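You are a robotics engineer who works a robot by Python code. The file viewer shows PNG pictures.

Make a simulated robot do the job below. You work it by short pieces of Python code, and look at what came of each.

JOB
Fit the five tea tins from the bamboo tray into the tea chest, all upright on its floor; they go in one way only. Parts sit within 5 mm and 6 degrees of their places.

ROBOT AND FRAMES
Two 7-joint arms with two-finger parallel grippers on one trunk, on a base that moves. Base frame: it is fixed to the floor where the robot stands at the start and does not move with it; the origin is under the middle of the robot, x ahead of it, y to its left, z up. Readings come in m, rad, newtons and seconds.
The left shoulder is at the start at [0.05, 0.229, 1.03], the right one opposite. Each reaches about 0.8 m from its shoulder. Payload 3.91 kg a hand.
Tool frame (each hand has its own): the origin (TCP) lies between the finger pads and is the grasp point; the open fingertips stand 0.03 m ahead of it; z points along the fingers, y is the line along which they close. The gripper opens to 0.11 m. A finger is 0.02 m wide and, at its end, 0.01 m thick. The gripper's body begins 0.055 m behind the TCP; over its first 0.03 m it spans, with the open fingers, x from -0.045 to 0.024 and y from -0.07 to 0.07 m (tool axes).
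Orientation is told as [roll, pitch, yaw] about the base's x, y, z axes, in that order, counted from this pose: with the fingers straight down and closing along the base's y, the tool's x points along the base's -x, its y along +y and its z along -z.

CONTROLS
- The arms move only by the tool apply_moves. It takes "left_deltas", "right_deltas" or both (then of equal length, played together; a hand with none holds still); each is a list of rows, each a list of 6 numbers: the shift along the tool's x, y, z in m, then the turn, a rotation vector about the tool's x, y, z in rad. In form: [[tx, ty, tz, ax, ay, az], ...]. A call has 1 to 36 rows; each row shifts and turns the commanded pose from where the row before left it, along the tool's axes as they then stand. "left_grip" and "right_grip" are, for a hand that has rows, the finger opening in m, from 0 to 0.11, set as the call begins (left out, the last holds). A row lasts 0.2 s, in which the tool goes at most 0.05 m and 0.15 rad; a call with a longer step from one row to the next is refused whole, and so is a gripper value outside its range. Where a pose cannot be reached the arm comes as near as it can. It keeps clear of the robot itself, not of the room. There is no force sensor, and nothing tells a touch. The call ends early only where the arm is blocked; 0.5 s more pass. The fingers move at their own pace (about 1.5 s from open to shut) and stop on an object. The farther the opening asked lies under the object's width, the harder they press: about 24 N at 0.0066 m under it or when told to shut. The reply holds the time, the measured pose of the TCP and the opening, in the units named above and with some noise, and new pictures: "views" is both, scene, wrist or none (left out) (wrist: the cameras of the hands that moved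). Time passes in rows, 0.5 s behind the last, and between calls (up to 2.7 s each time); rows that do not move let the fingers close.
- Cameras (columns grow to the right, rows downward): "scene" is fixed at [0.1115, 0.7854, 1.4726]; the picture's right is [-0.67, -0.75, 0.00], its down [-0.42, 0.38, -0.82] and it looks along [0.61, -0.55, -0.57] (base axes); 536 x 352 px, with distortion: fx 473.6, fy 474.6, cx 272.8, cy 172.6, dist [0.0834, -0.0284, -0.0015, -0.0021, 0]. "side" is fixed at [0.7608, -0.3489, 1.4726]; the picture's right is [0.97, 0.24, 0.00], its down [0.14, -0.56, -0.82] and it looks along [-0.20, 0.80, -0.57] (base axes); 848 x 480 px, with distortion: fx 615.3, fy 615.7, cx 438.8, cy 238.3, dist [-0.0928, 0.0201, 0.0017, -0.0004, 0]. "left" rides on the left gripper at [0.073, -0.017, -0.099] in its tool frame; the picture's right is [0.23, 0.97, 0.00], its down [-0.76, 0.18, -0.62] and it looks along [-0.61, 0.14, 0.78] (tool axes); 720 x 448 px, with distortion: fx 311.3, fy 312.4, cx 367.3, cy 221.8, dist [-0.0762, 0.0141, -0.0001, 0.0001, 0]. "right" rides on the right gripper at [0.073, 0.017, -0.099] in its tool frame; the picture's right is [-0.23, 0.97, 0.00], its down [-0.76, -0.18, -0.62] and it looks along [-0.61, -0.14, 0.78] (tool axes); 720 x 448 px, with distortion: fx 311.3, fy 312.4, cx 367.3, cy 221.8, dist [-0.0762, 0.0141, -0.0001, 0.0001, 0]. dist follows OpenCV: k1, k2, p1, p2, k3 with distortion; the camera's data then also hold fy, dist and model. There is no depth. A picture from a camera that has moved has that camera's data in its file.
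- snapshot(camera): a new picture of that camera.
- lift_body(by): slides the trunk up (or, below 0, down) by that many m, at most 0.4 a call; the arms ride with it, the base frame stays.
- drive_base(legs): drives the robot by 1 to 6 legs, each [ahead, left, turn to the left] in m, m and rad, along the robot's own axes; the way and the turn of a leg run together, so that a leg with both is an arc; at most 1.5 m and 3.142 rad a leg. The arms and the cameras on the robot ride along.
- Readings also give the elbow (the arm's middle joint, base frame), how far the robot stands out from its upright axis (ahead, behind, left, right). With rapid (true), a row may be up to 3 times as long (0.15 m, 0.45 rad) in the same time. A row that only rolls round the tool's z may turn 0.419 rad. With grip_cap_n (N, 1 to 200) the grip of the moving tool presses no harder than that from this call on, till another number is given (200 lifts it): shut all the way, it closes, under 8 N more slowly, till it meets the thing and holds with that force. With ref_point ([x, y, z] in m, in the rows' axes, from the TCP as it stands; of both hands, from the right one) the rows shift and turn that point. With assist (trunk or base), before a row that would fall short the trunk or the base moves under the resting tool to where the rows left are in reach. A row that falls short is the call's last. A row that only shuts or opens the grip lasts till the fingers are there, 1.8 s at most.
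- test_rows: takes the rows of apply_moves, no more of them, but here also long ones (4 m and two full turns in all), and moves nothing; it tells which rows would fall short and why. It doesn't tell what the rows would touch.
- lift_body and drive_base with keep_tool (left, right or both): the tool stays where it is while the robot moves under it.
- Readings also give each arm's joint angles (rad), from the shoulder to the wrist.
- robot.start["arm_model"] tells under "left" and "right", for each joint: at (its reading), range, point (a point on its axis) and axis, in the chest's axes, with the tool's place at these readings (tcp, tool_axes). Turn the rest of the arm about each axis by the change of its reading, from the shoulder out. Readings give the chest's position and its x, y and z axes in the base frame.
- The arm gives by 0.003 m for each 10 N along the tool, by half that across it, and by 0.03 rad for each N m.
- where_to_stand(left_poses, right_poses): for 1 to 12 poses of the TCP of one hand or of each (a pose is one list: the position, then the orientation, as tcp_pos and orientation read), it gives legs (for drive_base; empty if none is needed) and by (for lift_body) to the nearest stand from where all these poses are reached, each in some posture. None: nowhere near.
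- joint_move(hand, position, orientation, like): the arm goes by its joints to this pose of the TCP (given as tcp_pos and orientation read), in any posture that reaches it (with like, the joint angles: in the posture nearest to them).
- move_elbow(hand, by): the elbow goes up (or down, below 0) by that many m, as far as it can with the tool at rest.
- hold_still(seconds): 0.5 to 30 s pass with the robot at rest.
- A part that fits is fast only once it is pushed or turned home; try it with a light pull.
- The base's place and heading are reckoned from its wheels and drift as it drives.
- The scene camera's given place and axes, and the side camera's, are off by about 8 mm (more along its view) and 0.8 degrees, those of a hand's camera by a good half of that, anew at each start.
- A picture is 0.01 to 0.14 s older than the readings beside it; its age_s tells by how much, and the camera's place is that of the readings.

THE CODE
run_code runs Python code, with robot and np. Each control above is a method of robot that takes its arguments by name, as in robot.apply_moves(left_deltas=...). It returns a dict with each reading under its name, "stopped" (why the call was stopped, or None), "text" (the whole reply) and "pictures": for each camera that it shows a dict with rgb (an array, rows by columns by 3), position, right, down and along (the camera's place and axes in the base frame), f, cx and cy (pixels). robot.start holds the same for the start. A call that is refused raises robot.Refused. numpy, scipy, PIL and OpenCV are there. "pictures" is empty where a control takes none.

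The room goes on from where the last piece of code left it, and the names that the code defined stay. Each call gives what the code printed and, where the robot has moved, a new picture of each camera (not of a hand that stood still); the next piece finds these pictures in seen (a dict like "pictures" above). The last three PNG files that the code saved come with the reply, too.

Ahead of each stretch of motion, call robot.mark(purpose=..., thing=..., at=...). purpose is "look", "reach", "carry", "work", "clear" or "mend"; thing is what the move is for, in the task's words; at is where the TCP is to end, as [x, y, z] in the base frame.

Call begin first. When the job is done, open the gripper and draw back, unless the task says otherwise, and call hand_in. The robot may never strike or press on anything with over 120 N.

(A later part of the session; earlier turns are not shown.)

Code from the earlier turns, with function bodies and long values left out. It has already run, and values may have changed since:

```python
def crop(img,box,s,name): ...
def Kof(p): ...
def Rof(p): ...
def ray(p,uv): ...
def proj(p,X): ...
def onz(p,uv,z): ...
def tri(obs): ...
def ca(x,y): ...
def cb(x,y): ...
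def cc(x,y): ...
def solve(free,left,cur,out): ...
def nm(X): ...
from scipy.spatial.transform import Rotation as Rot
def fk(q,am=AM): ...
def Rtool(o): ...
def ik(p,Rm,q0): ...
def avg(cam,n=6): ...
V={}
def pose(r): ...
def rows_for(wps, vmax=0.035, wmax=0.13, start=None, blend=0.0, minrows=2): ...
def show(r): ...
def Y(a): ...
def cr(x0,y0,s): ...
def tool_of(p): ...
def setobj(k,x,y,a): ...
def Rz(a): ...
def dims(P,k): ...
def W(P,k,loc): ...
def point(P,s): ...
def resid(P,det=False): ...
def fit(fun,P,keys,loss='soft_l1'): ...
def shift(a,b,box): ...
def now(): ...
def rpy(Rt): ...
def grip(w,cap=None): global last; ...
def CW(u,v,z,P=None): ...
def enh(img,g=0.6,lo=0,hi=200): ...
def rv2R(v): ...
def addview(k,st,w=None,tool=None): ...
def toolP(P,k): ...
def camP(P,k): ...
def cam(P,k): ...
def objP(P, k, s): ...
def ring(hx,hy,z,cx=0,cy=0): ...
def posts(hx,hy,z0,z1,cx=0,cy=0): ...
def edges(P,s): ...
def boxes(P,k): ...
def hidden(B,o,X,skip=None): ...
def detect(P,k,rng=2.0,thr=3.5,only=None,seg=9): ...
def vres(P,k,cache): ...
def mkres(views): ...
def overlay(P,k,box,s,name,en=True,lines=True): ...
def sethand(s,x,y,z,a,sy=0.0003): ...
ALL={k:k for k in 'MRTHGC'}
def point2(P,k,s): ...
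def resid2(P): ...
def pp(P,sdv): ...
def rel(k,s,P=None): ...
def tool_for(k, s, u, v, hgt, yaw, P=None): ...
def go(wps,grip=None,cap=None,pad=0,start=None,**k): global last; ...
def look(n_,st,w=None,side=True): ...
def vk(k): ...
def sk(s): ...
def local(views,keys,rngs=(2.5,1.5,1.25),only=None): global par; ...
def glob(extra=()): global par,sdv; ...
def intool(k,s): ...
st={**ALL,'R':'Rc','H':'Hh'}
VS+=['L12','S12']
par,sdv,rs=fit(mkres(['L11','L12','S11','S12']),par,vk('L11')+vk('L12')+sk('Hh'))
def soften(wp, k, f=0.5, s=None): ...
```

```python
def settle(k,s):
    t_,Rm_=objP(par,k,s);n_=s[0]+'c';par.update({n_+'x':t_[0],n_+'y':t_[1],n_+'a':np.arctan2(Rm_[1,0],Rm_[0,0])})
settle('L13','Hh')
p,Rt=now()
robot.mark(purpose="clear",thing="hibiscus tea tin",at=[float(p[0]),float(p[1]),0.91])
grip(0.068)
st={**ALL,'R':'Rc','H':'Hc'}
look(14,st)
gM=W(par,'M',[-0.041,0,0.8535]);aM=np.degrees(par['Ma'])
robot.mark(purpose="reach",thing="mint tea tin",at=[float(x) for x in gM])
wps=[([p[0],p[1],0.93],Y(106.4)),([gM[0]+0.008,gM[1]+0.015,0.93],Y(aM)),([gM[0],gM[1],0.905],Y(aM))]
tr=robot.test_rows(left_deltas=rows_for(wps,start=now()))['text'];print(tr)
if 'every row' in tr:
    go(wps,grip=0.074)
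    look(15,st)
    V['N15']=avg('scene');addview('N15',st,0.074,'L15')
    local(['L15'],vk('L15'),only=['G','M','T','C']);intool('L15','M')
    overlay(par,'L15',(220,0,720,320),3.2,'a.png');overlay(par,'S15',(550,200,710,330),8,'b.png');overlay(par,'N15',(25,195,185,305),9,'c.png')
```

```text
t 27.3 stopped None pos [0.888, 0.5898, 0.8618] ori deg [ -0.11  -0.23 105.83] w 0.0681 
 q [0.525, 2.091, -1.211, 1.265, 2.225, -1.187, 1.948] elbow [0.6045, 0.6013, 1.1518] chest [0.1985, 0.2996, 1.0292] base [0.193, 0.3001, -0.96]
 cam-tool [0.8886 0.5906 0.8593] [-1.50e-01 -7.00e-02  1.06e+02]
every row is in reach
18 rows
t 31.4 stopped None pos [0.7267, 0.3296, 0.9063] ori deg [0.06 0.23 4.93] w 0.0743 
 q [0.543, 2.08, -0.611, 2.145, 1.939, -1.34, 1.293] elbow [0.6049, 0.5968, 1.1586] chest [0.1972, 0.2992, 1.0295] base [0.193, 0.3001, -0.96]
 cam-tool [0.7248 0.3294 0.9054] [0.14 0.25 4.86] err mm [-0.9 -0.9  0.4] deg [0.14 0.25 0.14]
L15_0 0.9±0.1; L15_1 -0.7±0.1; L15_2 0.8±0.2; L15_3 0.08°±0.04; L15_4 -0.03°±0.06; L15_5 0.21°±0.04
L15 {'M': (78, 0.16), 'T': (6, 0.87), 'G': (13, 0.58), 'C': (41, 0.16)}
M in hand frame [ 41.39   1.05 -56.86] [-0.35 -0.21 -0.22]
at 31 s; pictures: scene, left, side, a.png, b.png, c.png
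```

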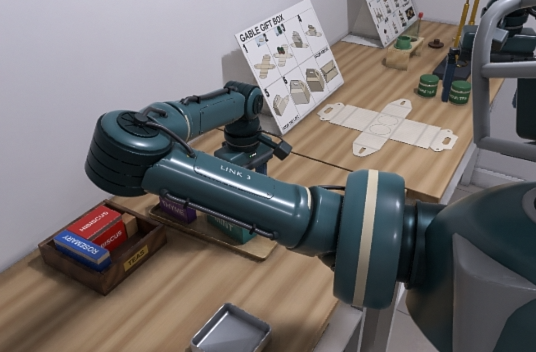

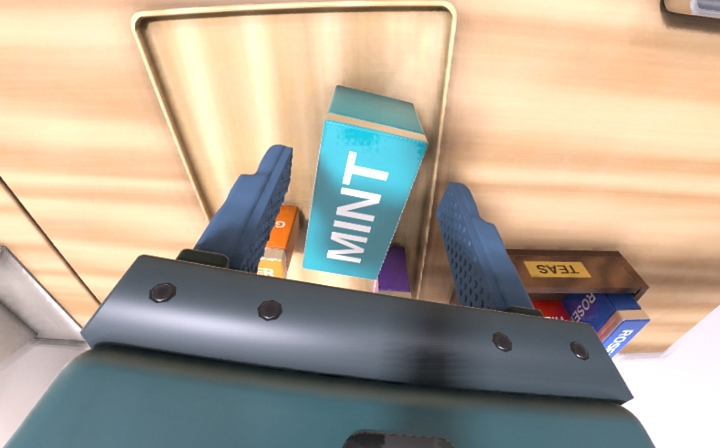

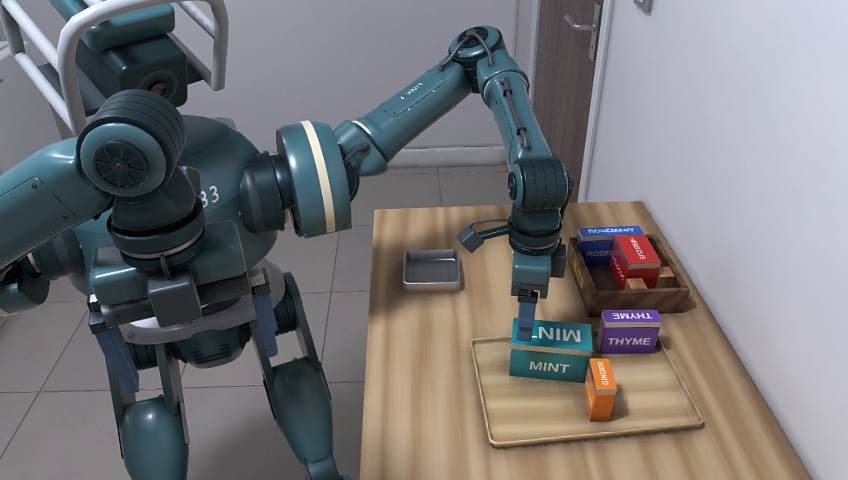

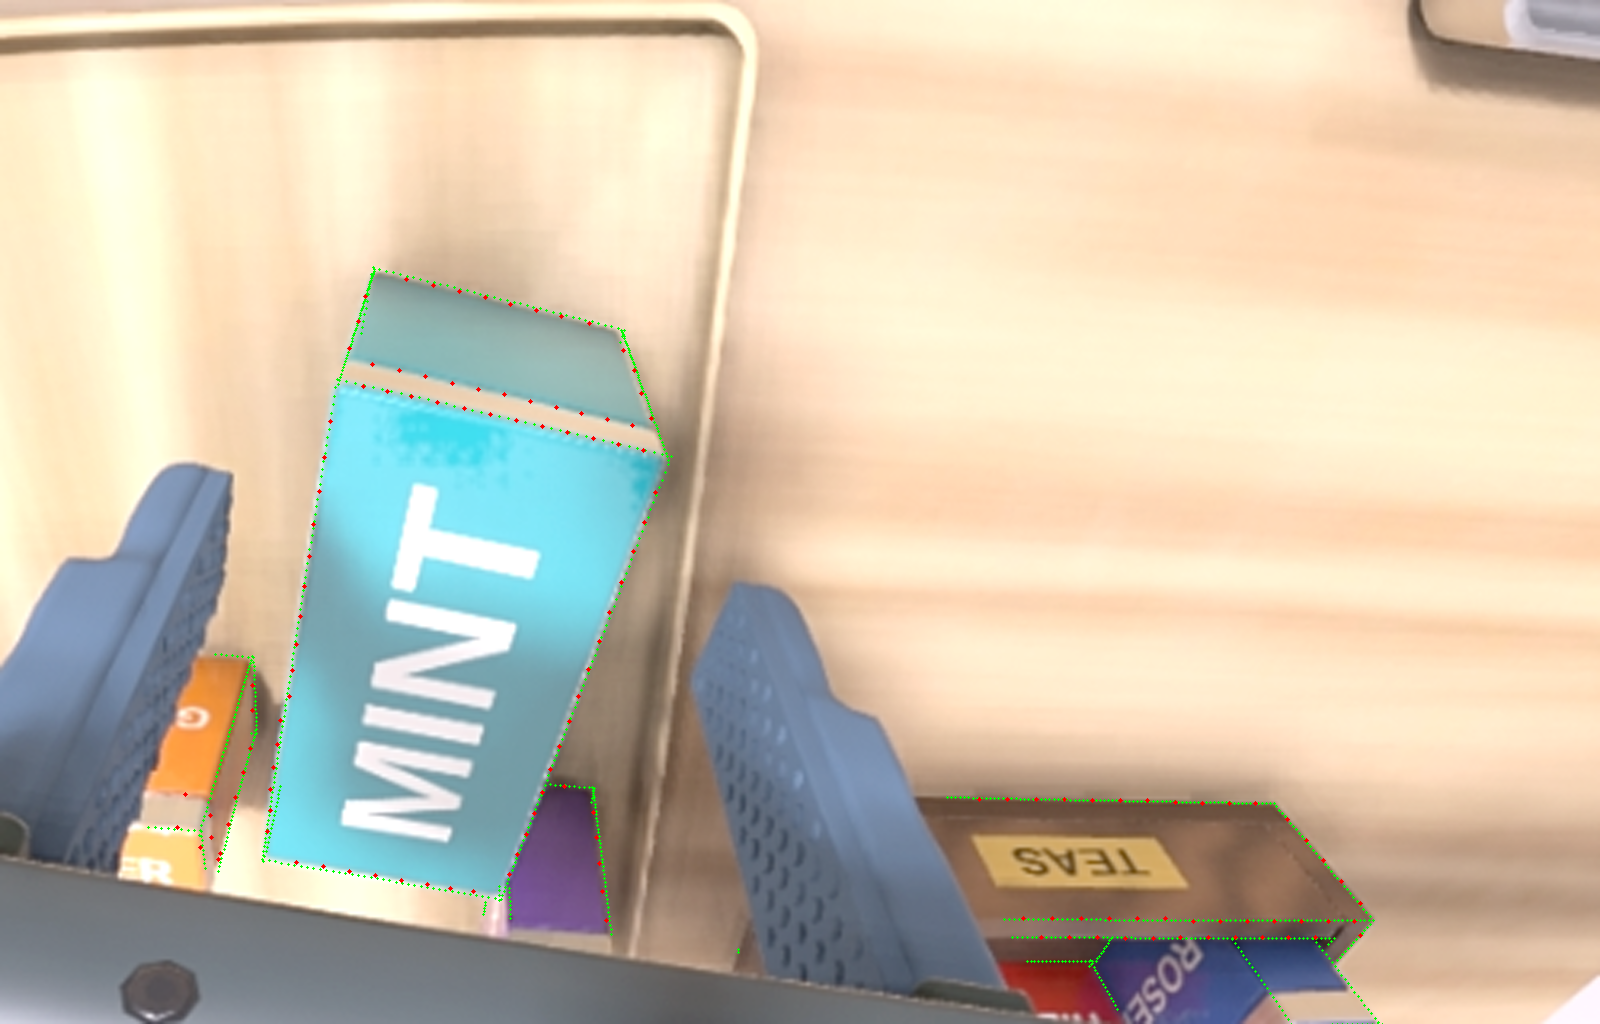

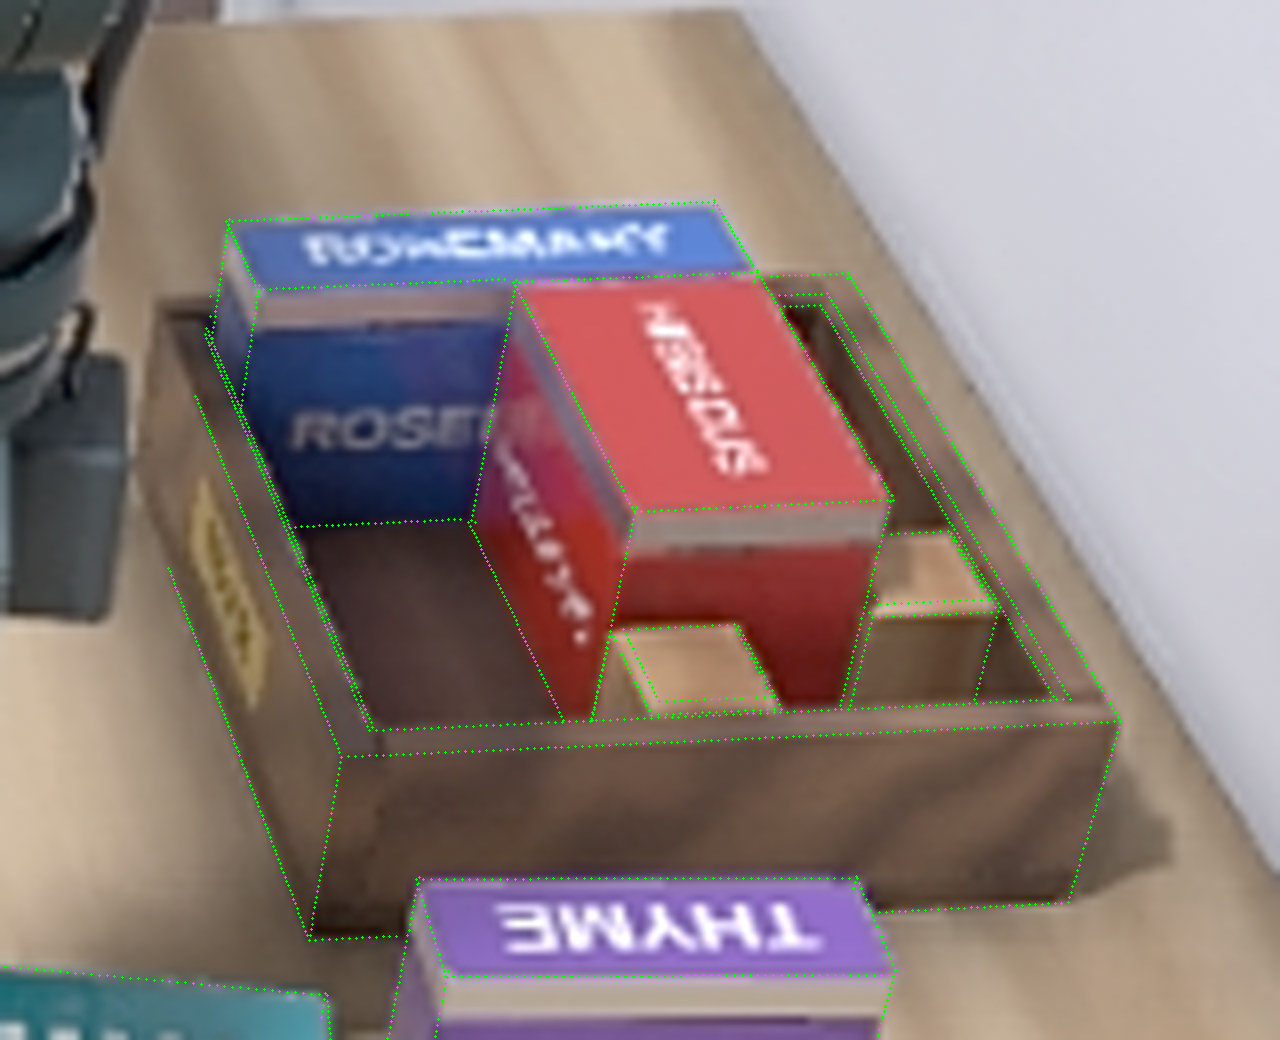

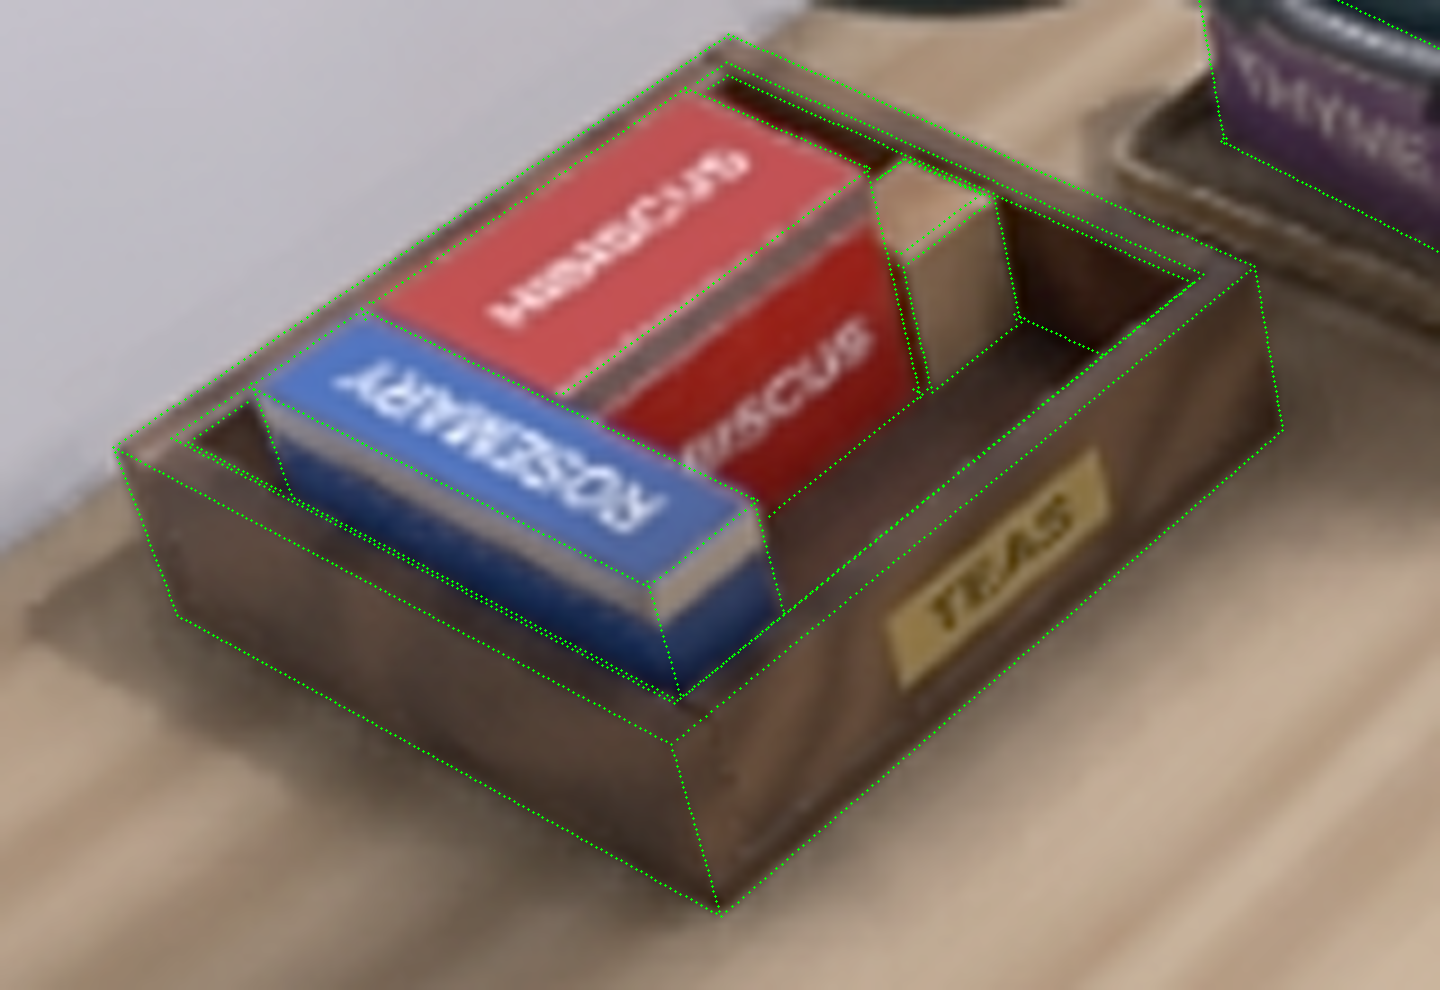

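```python
gM=W(par,'M',[-0.041,0,0.8532]);aM=np.degrees(par['Ma'])
go([([gM[0],gM[1],0.885],Y(aM)),(gM,Y(aM))],start=toolP(par,'L15'),vmax=0.018)
look(16,st)
local(['L16'],vk('L16'),only=['M','C']);x,e=intool('L16','M')
if abs(x[1])<0.003 and 0.0385<x[0]<0.045 and x[2]<-0.0025:
    grip(0.046)
    sethand('Mh',x[0],0.0002,x[2],0)
    st={**ALL,'R':'Rc','H':'Hc','M':'Mh'}
    look(17,st)
    robot.mark(purpose="carry",thing="mint tea tin",at=[float(x) for x in CW(-0.0435,-0.0555,0.860)])
    p,Rt=now()
    go([(p+[0,0,0.02],np.radians(rpy(Rt)))],vmax=0.015)
    look(18,st)
    overlay(par,'L18',(220,0,720,320),3.2,'a.png');overlay(par,'S18',(480,270,640,400),8,'b.png')
```

```text
5 rows
t 32.7 stopped None pos [0.7267, 0.3308, 0.8536] ori deg [-0.23 -0.06  4.47] w 0.0743 
 q [0.504, 2.035, -0.737, 2.178, 1.813, -1.196, 1.325] elbow [0.6171, 0.5926, 1.1489] chest [0.1973, 0.2991, 1.0295] base [0.193, 0.3001, -0.96]
 cam-tool [0.7251 0.3316 0.8535] [-0.38  0.05  4.43] err mm [-0.7  1.3  0.3] deg [-0.38  0.05 -0.29]
L16_0 -0.3±0.1; L16_1 -1.0±0.1; L16_2 0.4±0.2; L16_3 0.00°±0.04; L16_4 -0.10°±0.05; L16_5 0.01°±0.03
L16 {'M': (69, 0.13), 'C': (27, 0.09)}
M in hand frame [41.92 -0.2  -4.8 ] [0.28 0.04 0.38]
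t 33.5 stopped None pos [0.7266, 0.3308, 0.8538] ori deg [-0.23 -0.06  4.47] w 0.0561 
 q [0.504, 2.035, -0.737, 2.178, 1.813, -1.196, 1.325] elbow [0.6171, 0.5926, 1.1489] chest [0.1973, 0.2991, 1.0295] base [0.193, 0.3001, -0.96]
 cam-tool [0.725  0.3316 0.8537] [-0.39  0.02  4.43]
3 rows
t 34.6 stopped None pos [0.7268, 0.3302, 0.8738] ori deg [-0.34  0.06  4.47] w 0.0561 
 q [0.527, 2.058, -0.696, 2.169, 1.866, -1.246, 1.302] elbow [0.6132, 0.5973, 1.1543] chest [0.1974, 0.2991, 1.0295] base [0.193, 0.3001, -0.96]
 cam-tool [0.7254 0.3298 0.874 ] [-0.3   0.08  4.5 ] err mm [ 0.5 -1.9  0.4] deg [0.08 0.06 0.07]
at 35 s; pictures: scene, left, side, a.png, b.png
```

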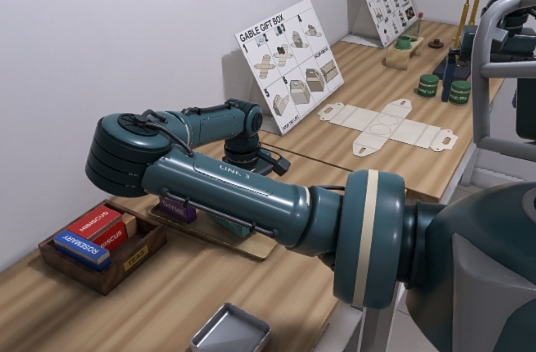

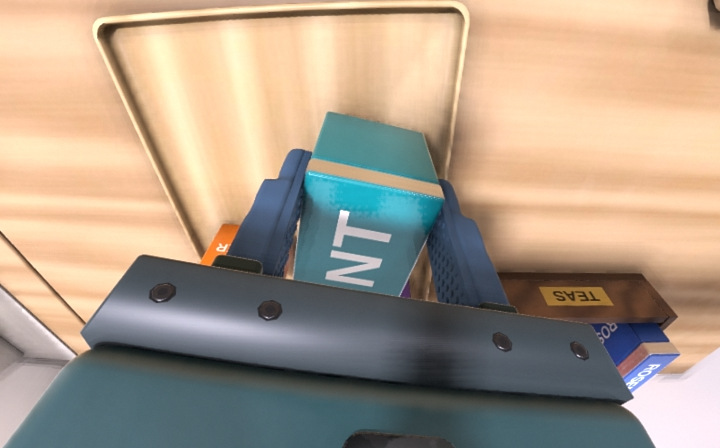

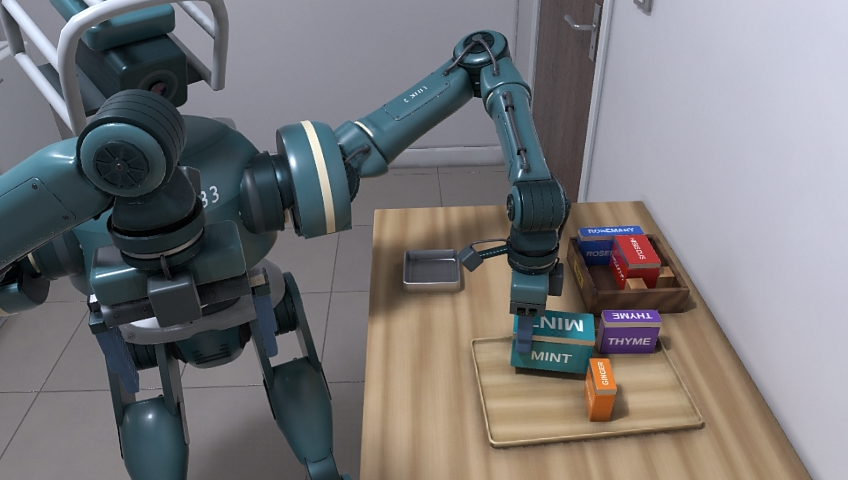

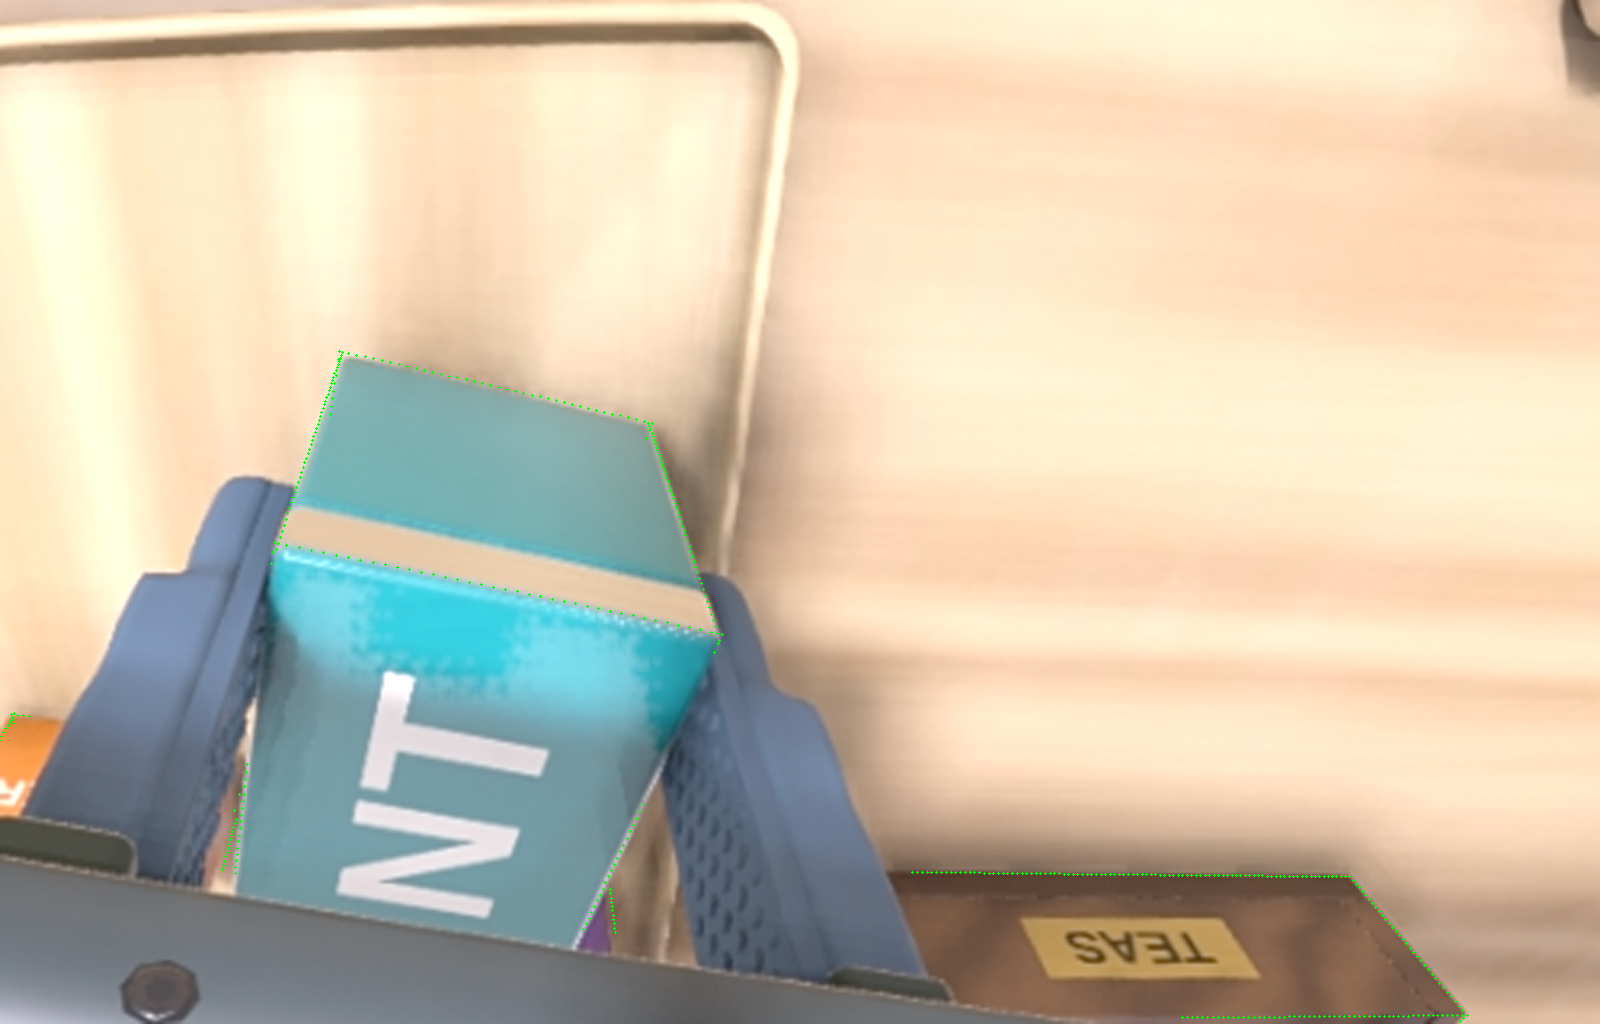

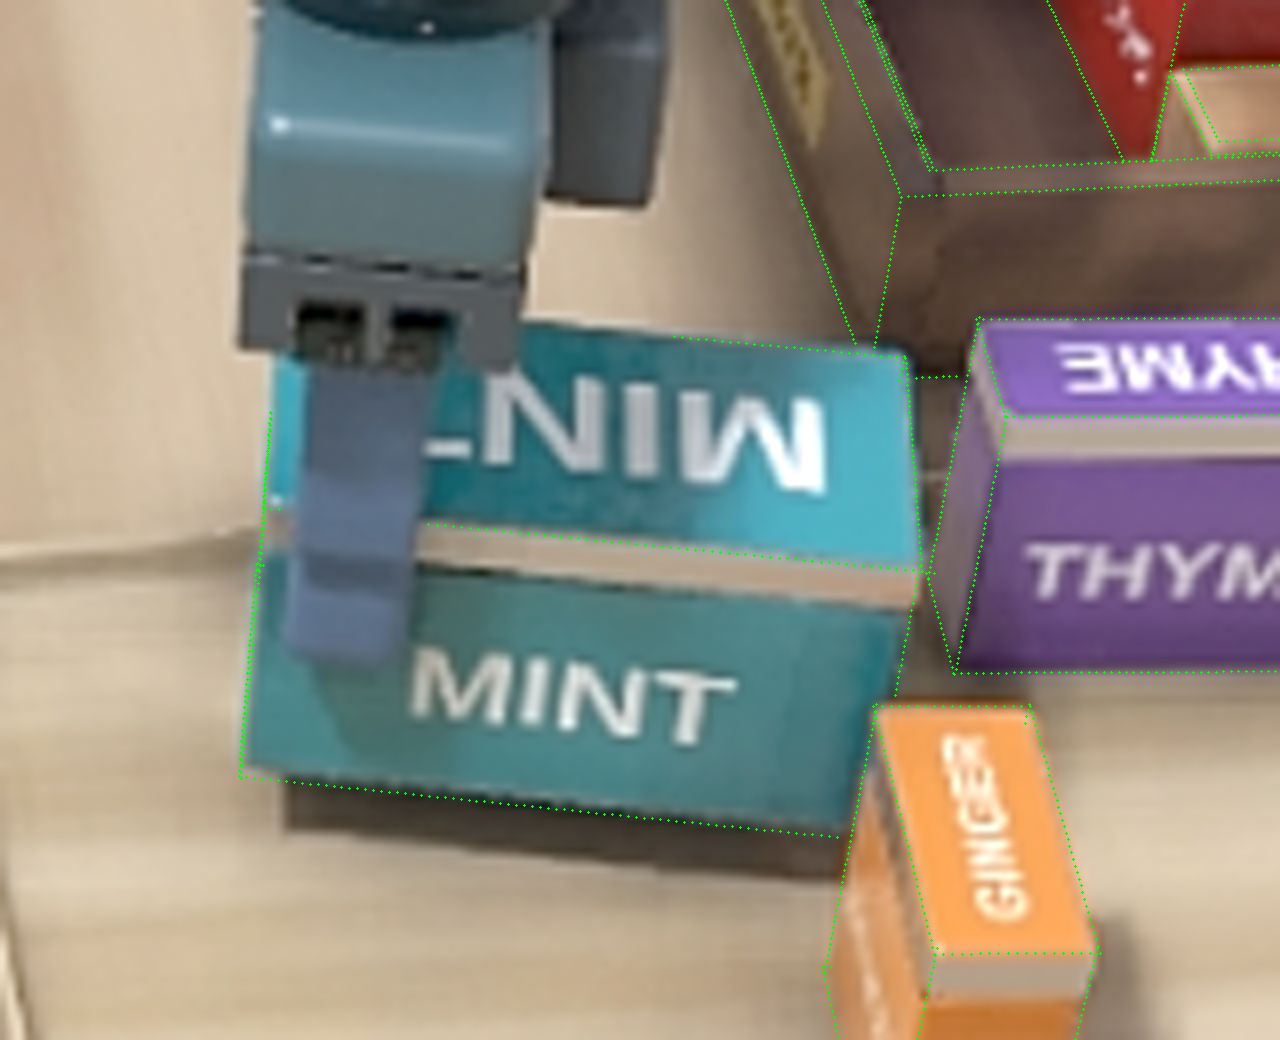

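```python
local(['L18','S18'],vk('L18')+sk('Mh'),only=['Mh'])
p,Rt=now()
hv=tool_for('L18','Mh',-47.5,-18.5,48,90);hv2=tool_for('L18','Mh',-49,-21,82,90)
wps=[([p[0],p[1],0.945],Y(4.5)),hv2,hv]
tr=robot.test_rows(left_deltas=rows_for(wps,start=(p,Rt)))['text'];print(tr,wps)
if 'every row' in tr:
    go(wps,start=(p,Rt),vmax=0.025,wmax=0.115)
    look(19,st)
    overlay(par,'L19',(150,0,650,320),3.2,'a.png');overlay(par,'S19',(530,180,710,330),8,'b.png')
```

```text
L18_0 1.0±0.2; L18_1 -0.2±0.4; L18_2 -0.2±0.4; L18_3 -0.03°±0.08; L18_4 0.00°±0.08; L18_5 -0.01°±0.08; Mhx 41.2±0.2; Mhy 0.3±0.1; Mhz -3.1±0.3; Mha -0.05°±0.13; Mhr 0.29°±0.17; Mhp -0.25°±0.08
L18 {'Mh': (58, 0.09)}
S18 {'Mh': (30, 0.12)}
every row is in reach [([np.float64(0.7254478194573917), np.float64(0.3297526059812559), 0.945], [0, 0, 0.07853981633974483]), (array([0.85103375, 0.49422186, 0.94087371]), array([-0.00503954,  0.00428586,  1.85761378])), (array([0.85176774, 0.49704343, 0.90687371]), array([-0.00503954,  0.00428586,  1.85761378]))]
21 rows
t 39.1 stopped None pos [0.8539, 0.4993, 0.9054] ori deg [ -0.52   0.29 106.4 ] w 0.0561 
 q [0.473, 2.225, -0.998, 1.588, 2.18, -1.196, 2.255] elbow [0.587, 0.5942, 1.1921] chest [0.1972, 0.2999, 1.0298] base [0.193, 0.3001, -0.96]
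 cam-tool [0.8536 0.4996 0.9042] [ -0.64   0.36 106.41] err mm [ 1.8  2.6 -2.7] deg [-0.35  0.11 -0.03]
at 39 s; pictures: scene, left, side, a.png, b.png
```

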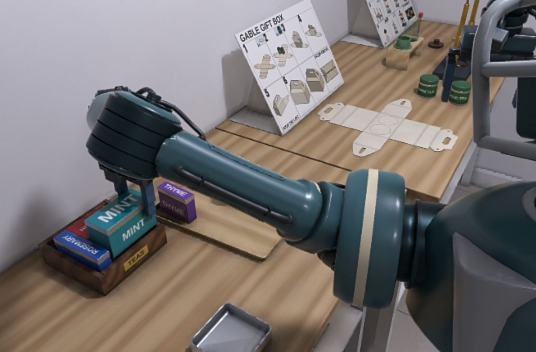

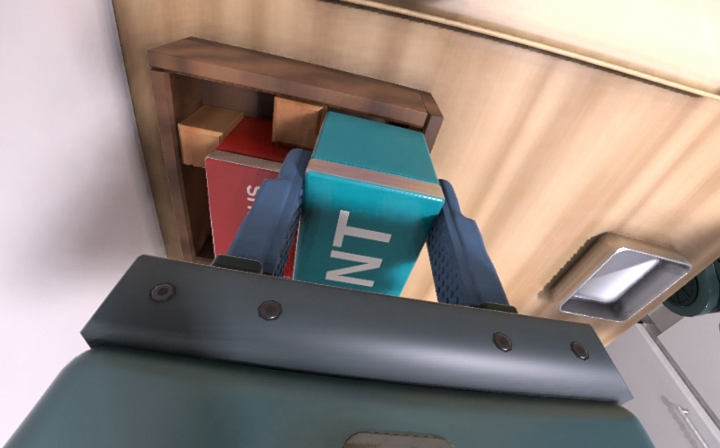

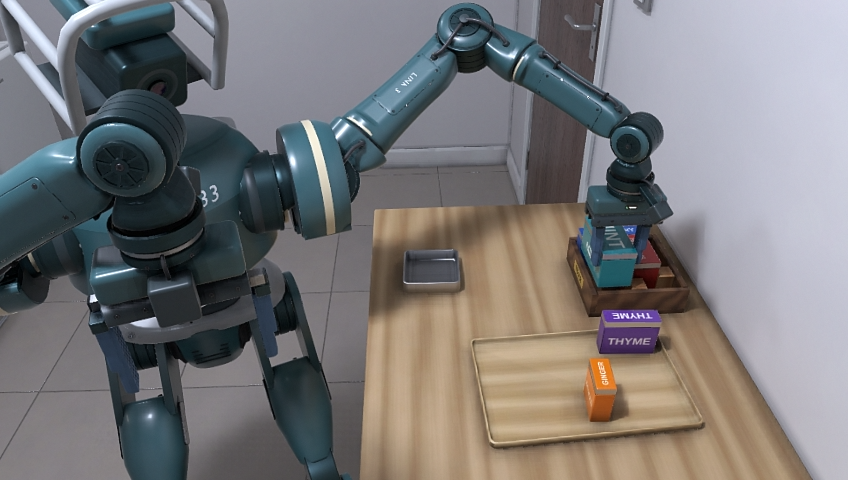

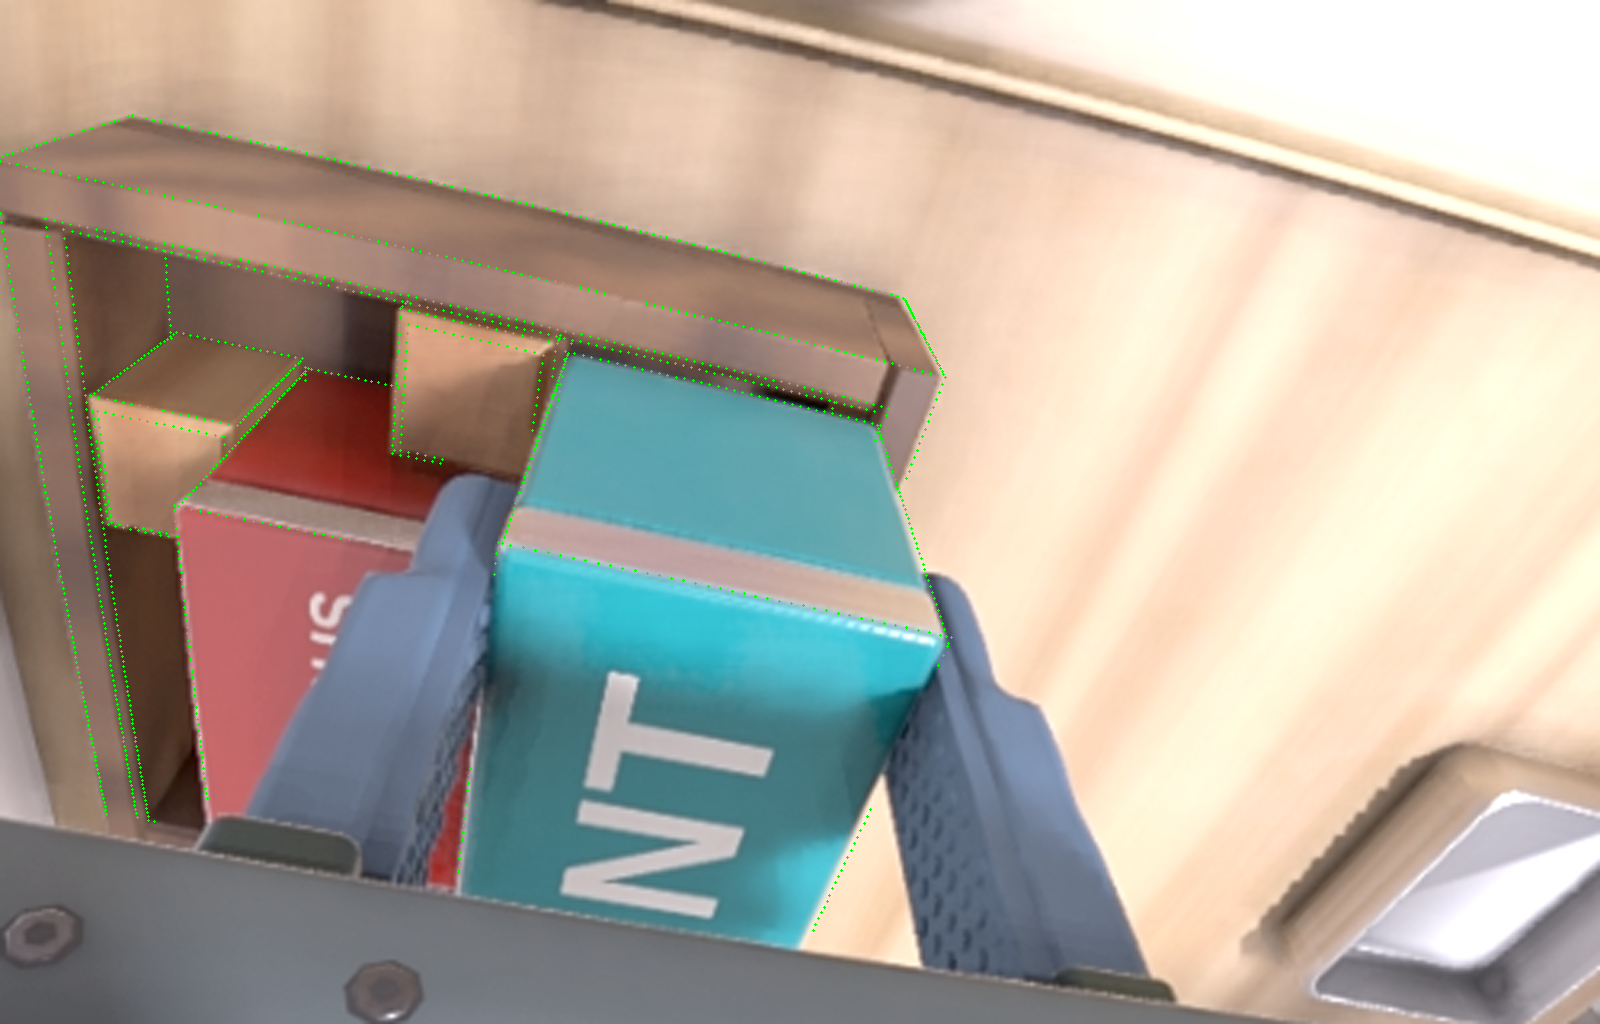

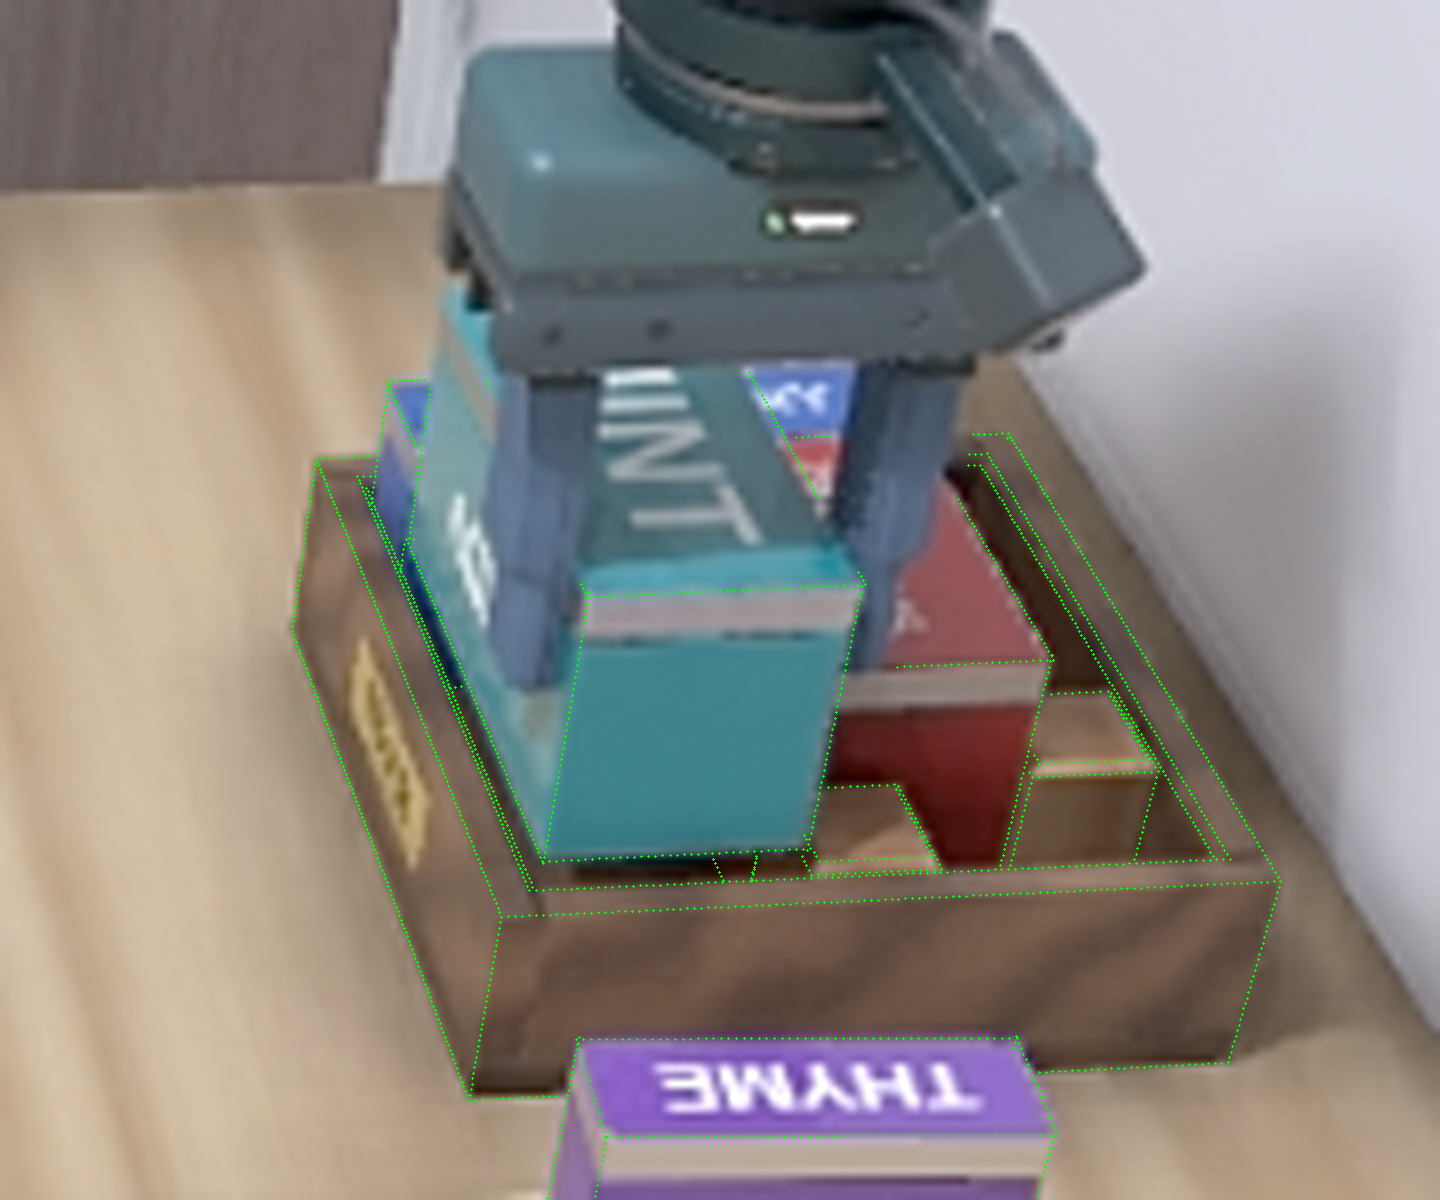

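```python
V['N19']=avg('scene');addview('N19',st,0.0561,'L19')
local(['L19'],vk('L19'),only=['C','Hc'])
local(['L14'],vk('L14')+sk('Hc'),only=['C','Hc','Rc'])
for k in('L19','S19','N19'): detect(par,k,rng=1.5,only=['Mh','Hc','Rc'])
for k in('S15','N15'): detect(par,k,rng=1.25,only=['Hc','Rc'])
VS+=['L14','L15','L16','S15','N15','L18','S18','L19','S19','N19']
glob(['L19','L18'])
rel('L19','Mh');rel('L19','Hc');rel('L19','Rc')
overlay(par,'L19',(230,60,480,310),5.5,'a.png');overlay(par,'N19',(25,170,185,305),9,'b.png')
```

```text
L19_0 -0.7±0.1; L19_1 -0.2±0.1; L19_2 0.2±0.2; L19_3 -0.17°±0.05; L19_4 -0.00°±0.07; L19_5 -0.01°±0.03
L19 {'Hc': (29, 0.43), 'C': (240, 0.16)}
L14_0 0.1±0.1; L14_1 0.2±0.0; L14_2 -0.1±0.1; L14_3 -0.07°±0.04; L14_4 0.05°±0.05; L14_5 -0.00°±0.03; Hcx 894.3±0.1; Hcy 573.1±0.0; Hca 106.32°±0.07
L14 {'Rc': (4, 0.59), 'Hc': (107, 0.25), 'C': (263, 0.3)}
left0 0.7±0.2; left1 -3.6±0.4; left2 -2.2±0.5; left3 0.16°±0.03; left4 0.45°±0.04; left5 0.28°±0.05; side0 1.2±1.0; side1 1.7±0.9; side2 10.5±1.1; side3 -0.50°±0.05; side4 -0.30°±0.06; side5 -0.66°±0.05; scene0 -21.0±2.0; scene1 6.6±1.7; scene2 11.9±1.0; scene3 -0.07°±0.09; scene4 -0.36°±0.11; scene5 -0.45°±0.05; c 29.0±0.0; g 1.5±0.1; zt 849.1±0.7; h 68.5±0.1; zr 826.6±0.7; ztab 776.9±0.7; zf 787.2±0.7; zblk 826.7±0.7; inn 146.2±0.1; out 165.6±0.2; blk 27.9±0.0; bc 29.0±0.0; ch 1.9±0.0; rr 2.6±0.1; bt 1.3±0.1; bb 11.8±0.1; be -0.3±0.0; Ca 16.36°±0.06; Cx 880.2±0.2; Cy 567.8±0.2; Ga 102.20°±0.12; Gx 840.6±0.3; Gy 270.9±0.2; Ha 102.84°±0.08; Hca 106.28°±0.08; Hcx 894.2±0.2; Hcy 573.1±0.2; Hha 0.32°±0.08; Hhp -0.06°±0.05; Hhr 0.04°±0.13; Hhx -18.5±0.2; Hhy -0.0±0.1; Hhz -4.1±0.7; Hx 892.3±0.2; Hy 305.4±0.2; L18_0 0.8±0.3; L18_1 -0.0±0.4; L18_2 -0.0±0.4; L18_3 -0.03°±0.08; L18_4 -0.00°±0.08; L18_5 -0.00°±0.08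; L19_0 -0.5±0.2; L19_1 0.1±0.2; L19_2 0.1±0.2; L19_3 -0.12°±0.05; L19_4 0.03°±0.06; L19_5 -0.03°±0.04; Ma 4.70°±0.06; Mha 0.09°±0.11; Mhp -0.07°±0.07; Mhr 0.38°±0.14; Mhx 41.3±0.2; Mhy 0.1±0.2; Mhz -3.3±0.7; Mx 766.6±0.2; My 334.0±0.2; Ra 8.09°±0.07; Rca 16.89°±0.07; Rcx 849.3±0.2; Rcy 619.8±0.2; Rha -0.02°±0.09; Rhp -0.07°±0.07; Rhr 0.11°±0.06; Rhx -1.3±0.2; Rhy 0.3±0.1; Rhz -5.2±0.7; Rx 753.7±0.3; Ry 249.3±0.2; Ta 12.59°±0.15; Tx 881.7±0.2; Ty 399.4±0.2
Mh: bottom u -45.18 v -16.87 above floor 44.97 | top u -45.41 v -16.40 | yaw 90.11 lean u -0.20 v 0.39
Hc: bottom u 14.92 v 1.15 above floor 0.00 | top u 14.92 v 1.15 | yaw 89.92 lean u 0.00 v 0.00
Rc: bottom u -15.06 v 58.61 above floor 0.00 | top u -15.06 v 58.61 | yaw 0.53 lean u 0.00 v 0.00
at 39 s; pictures: a.png, b.png
```

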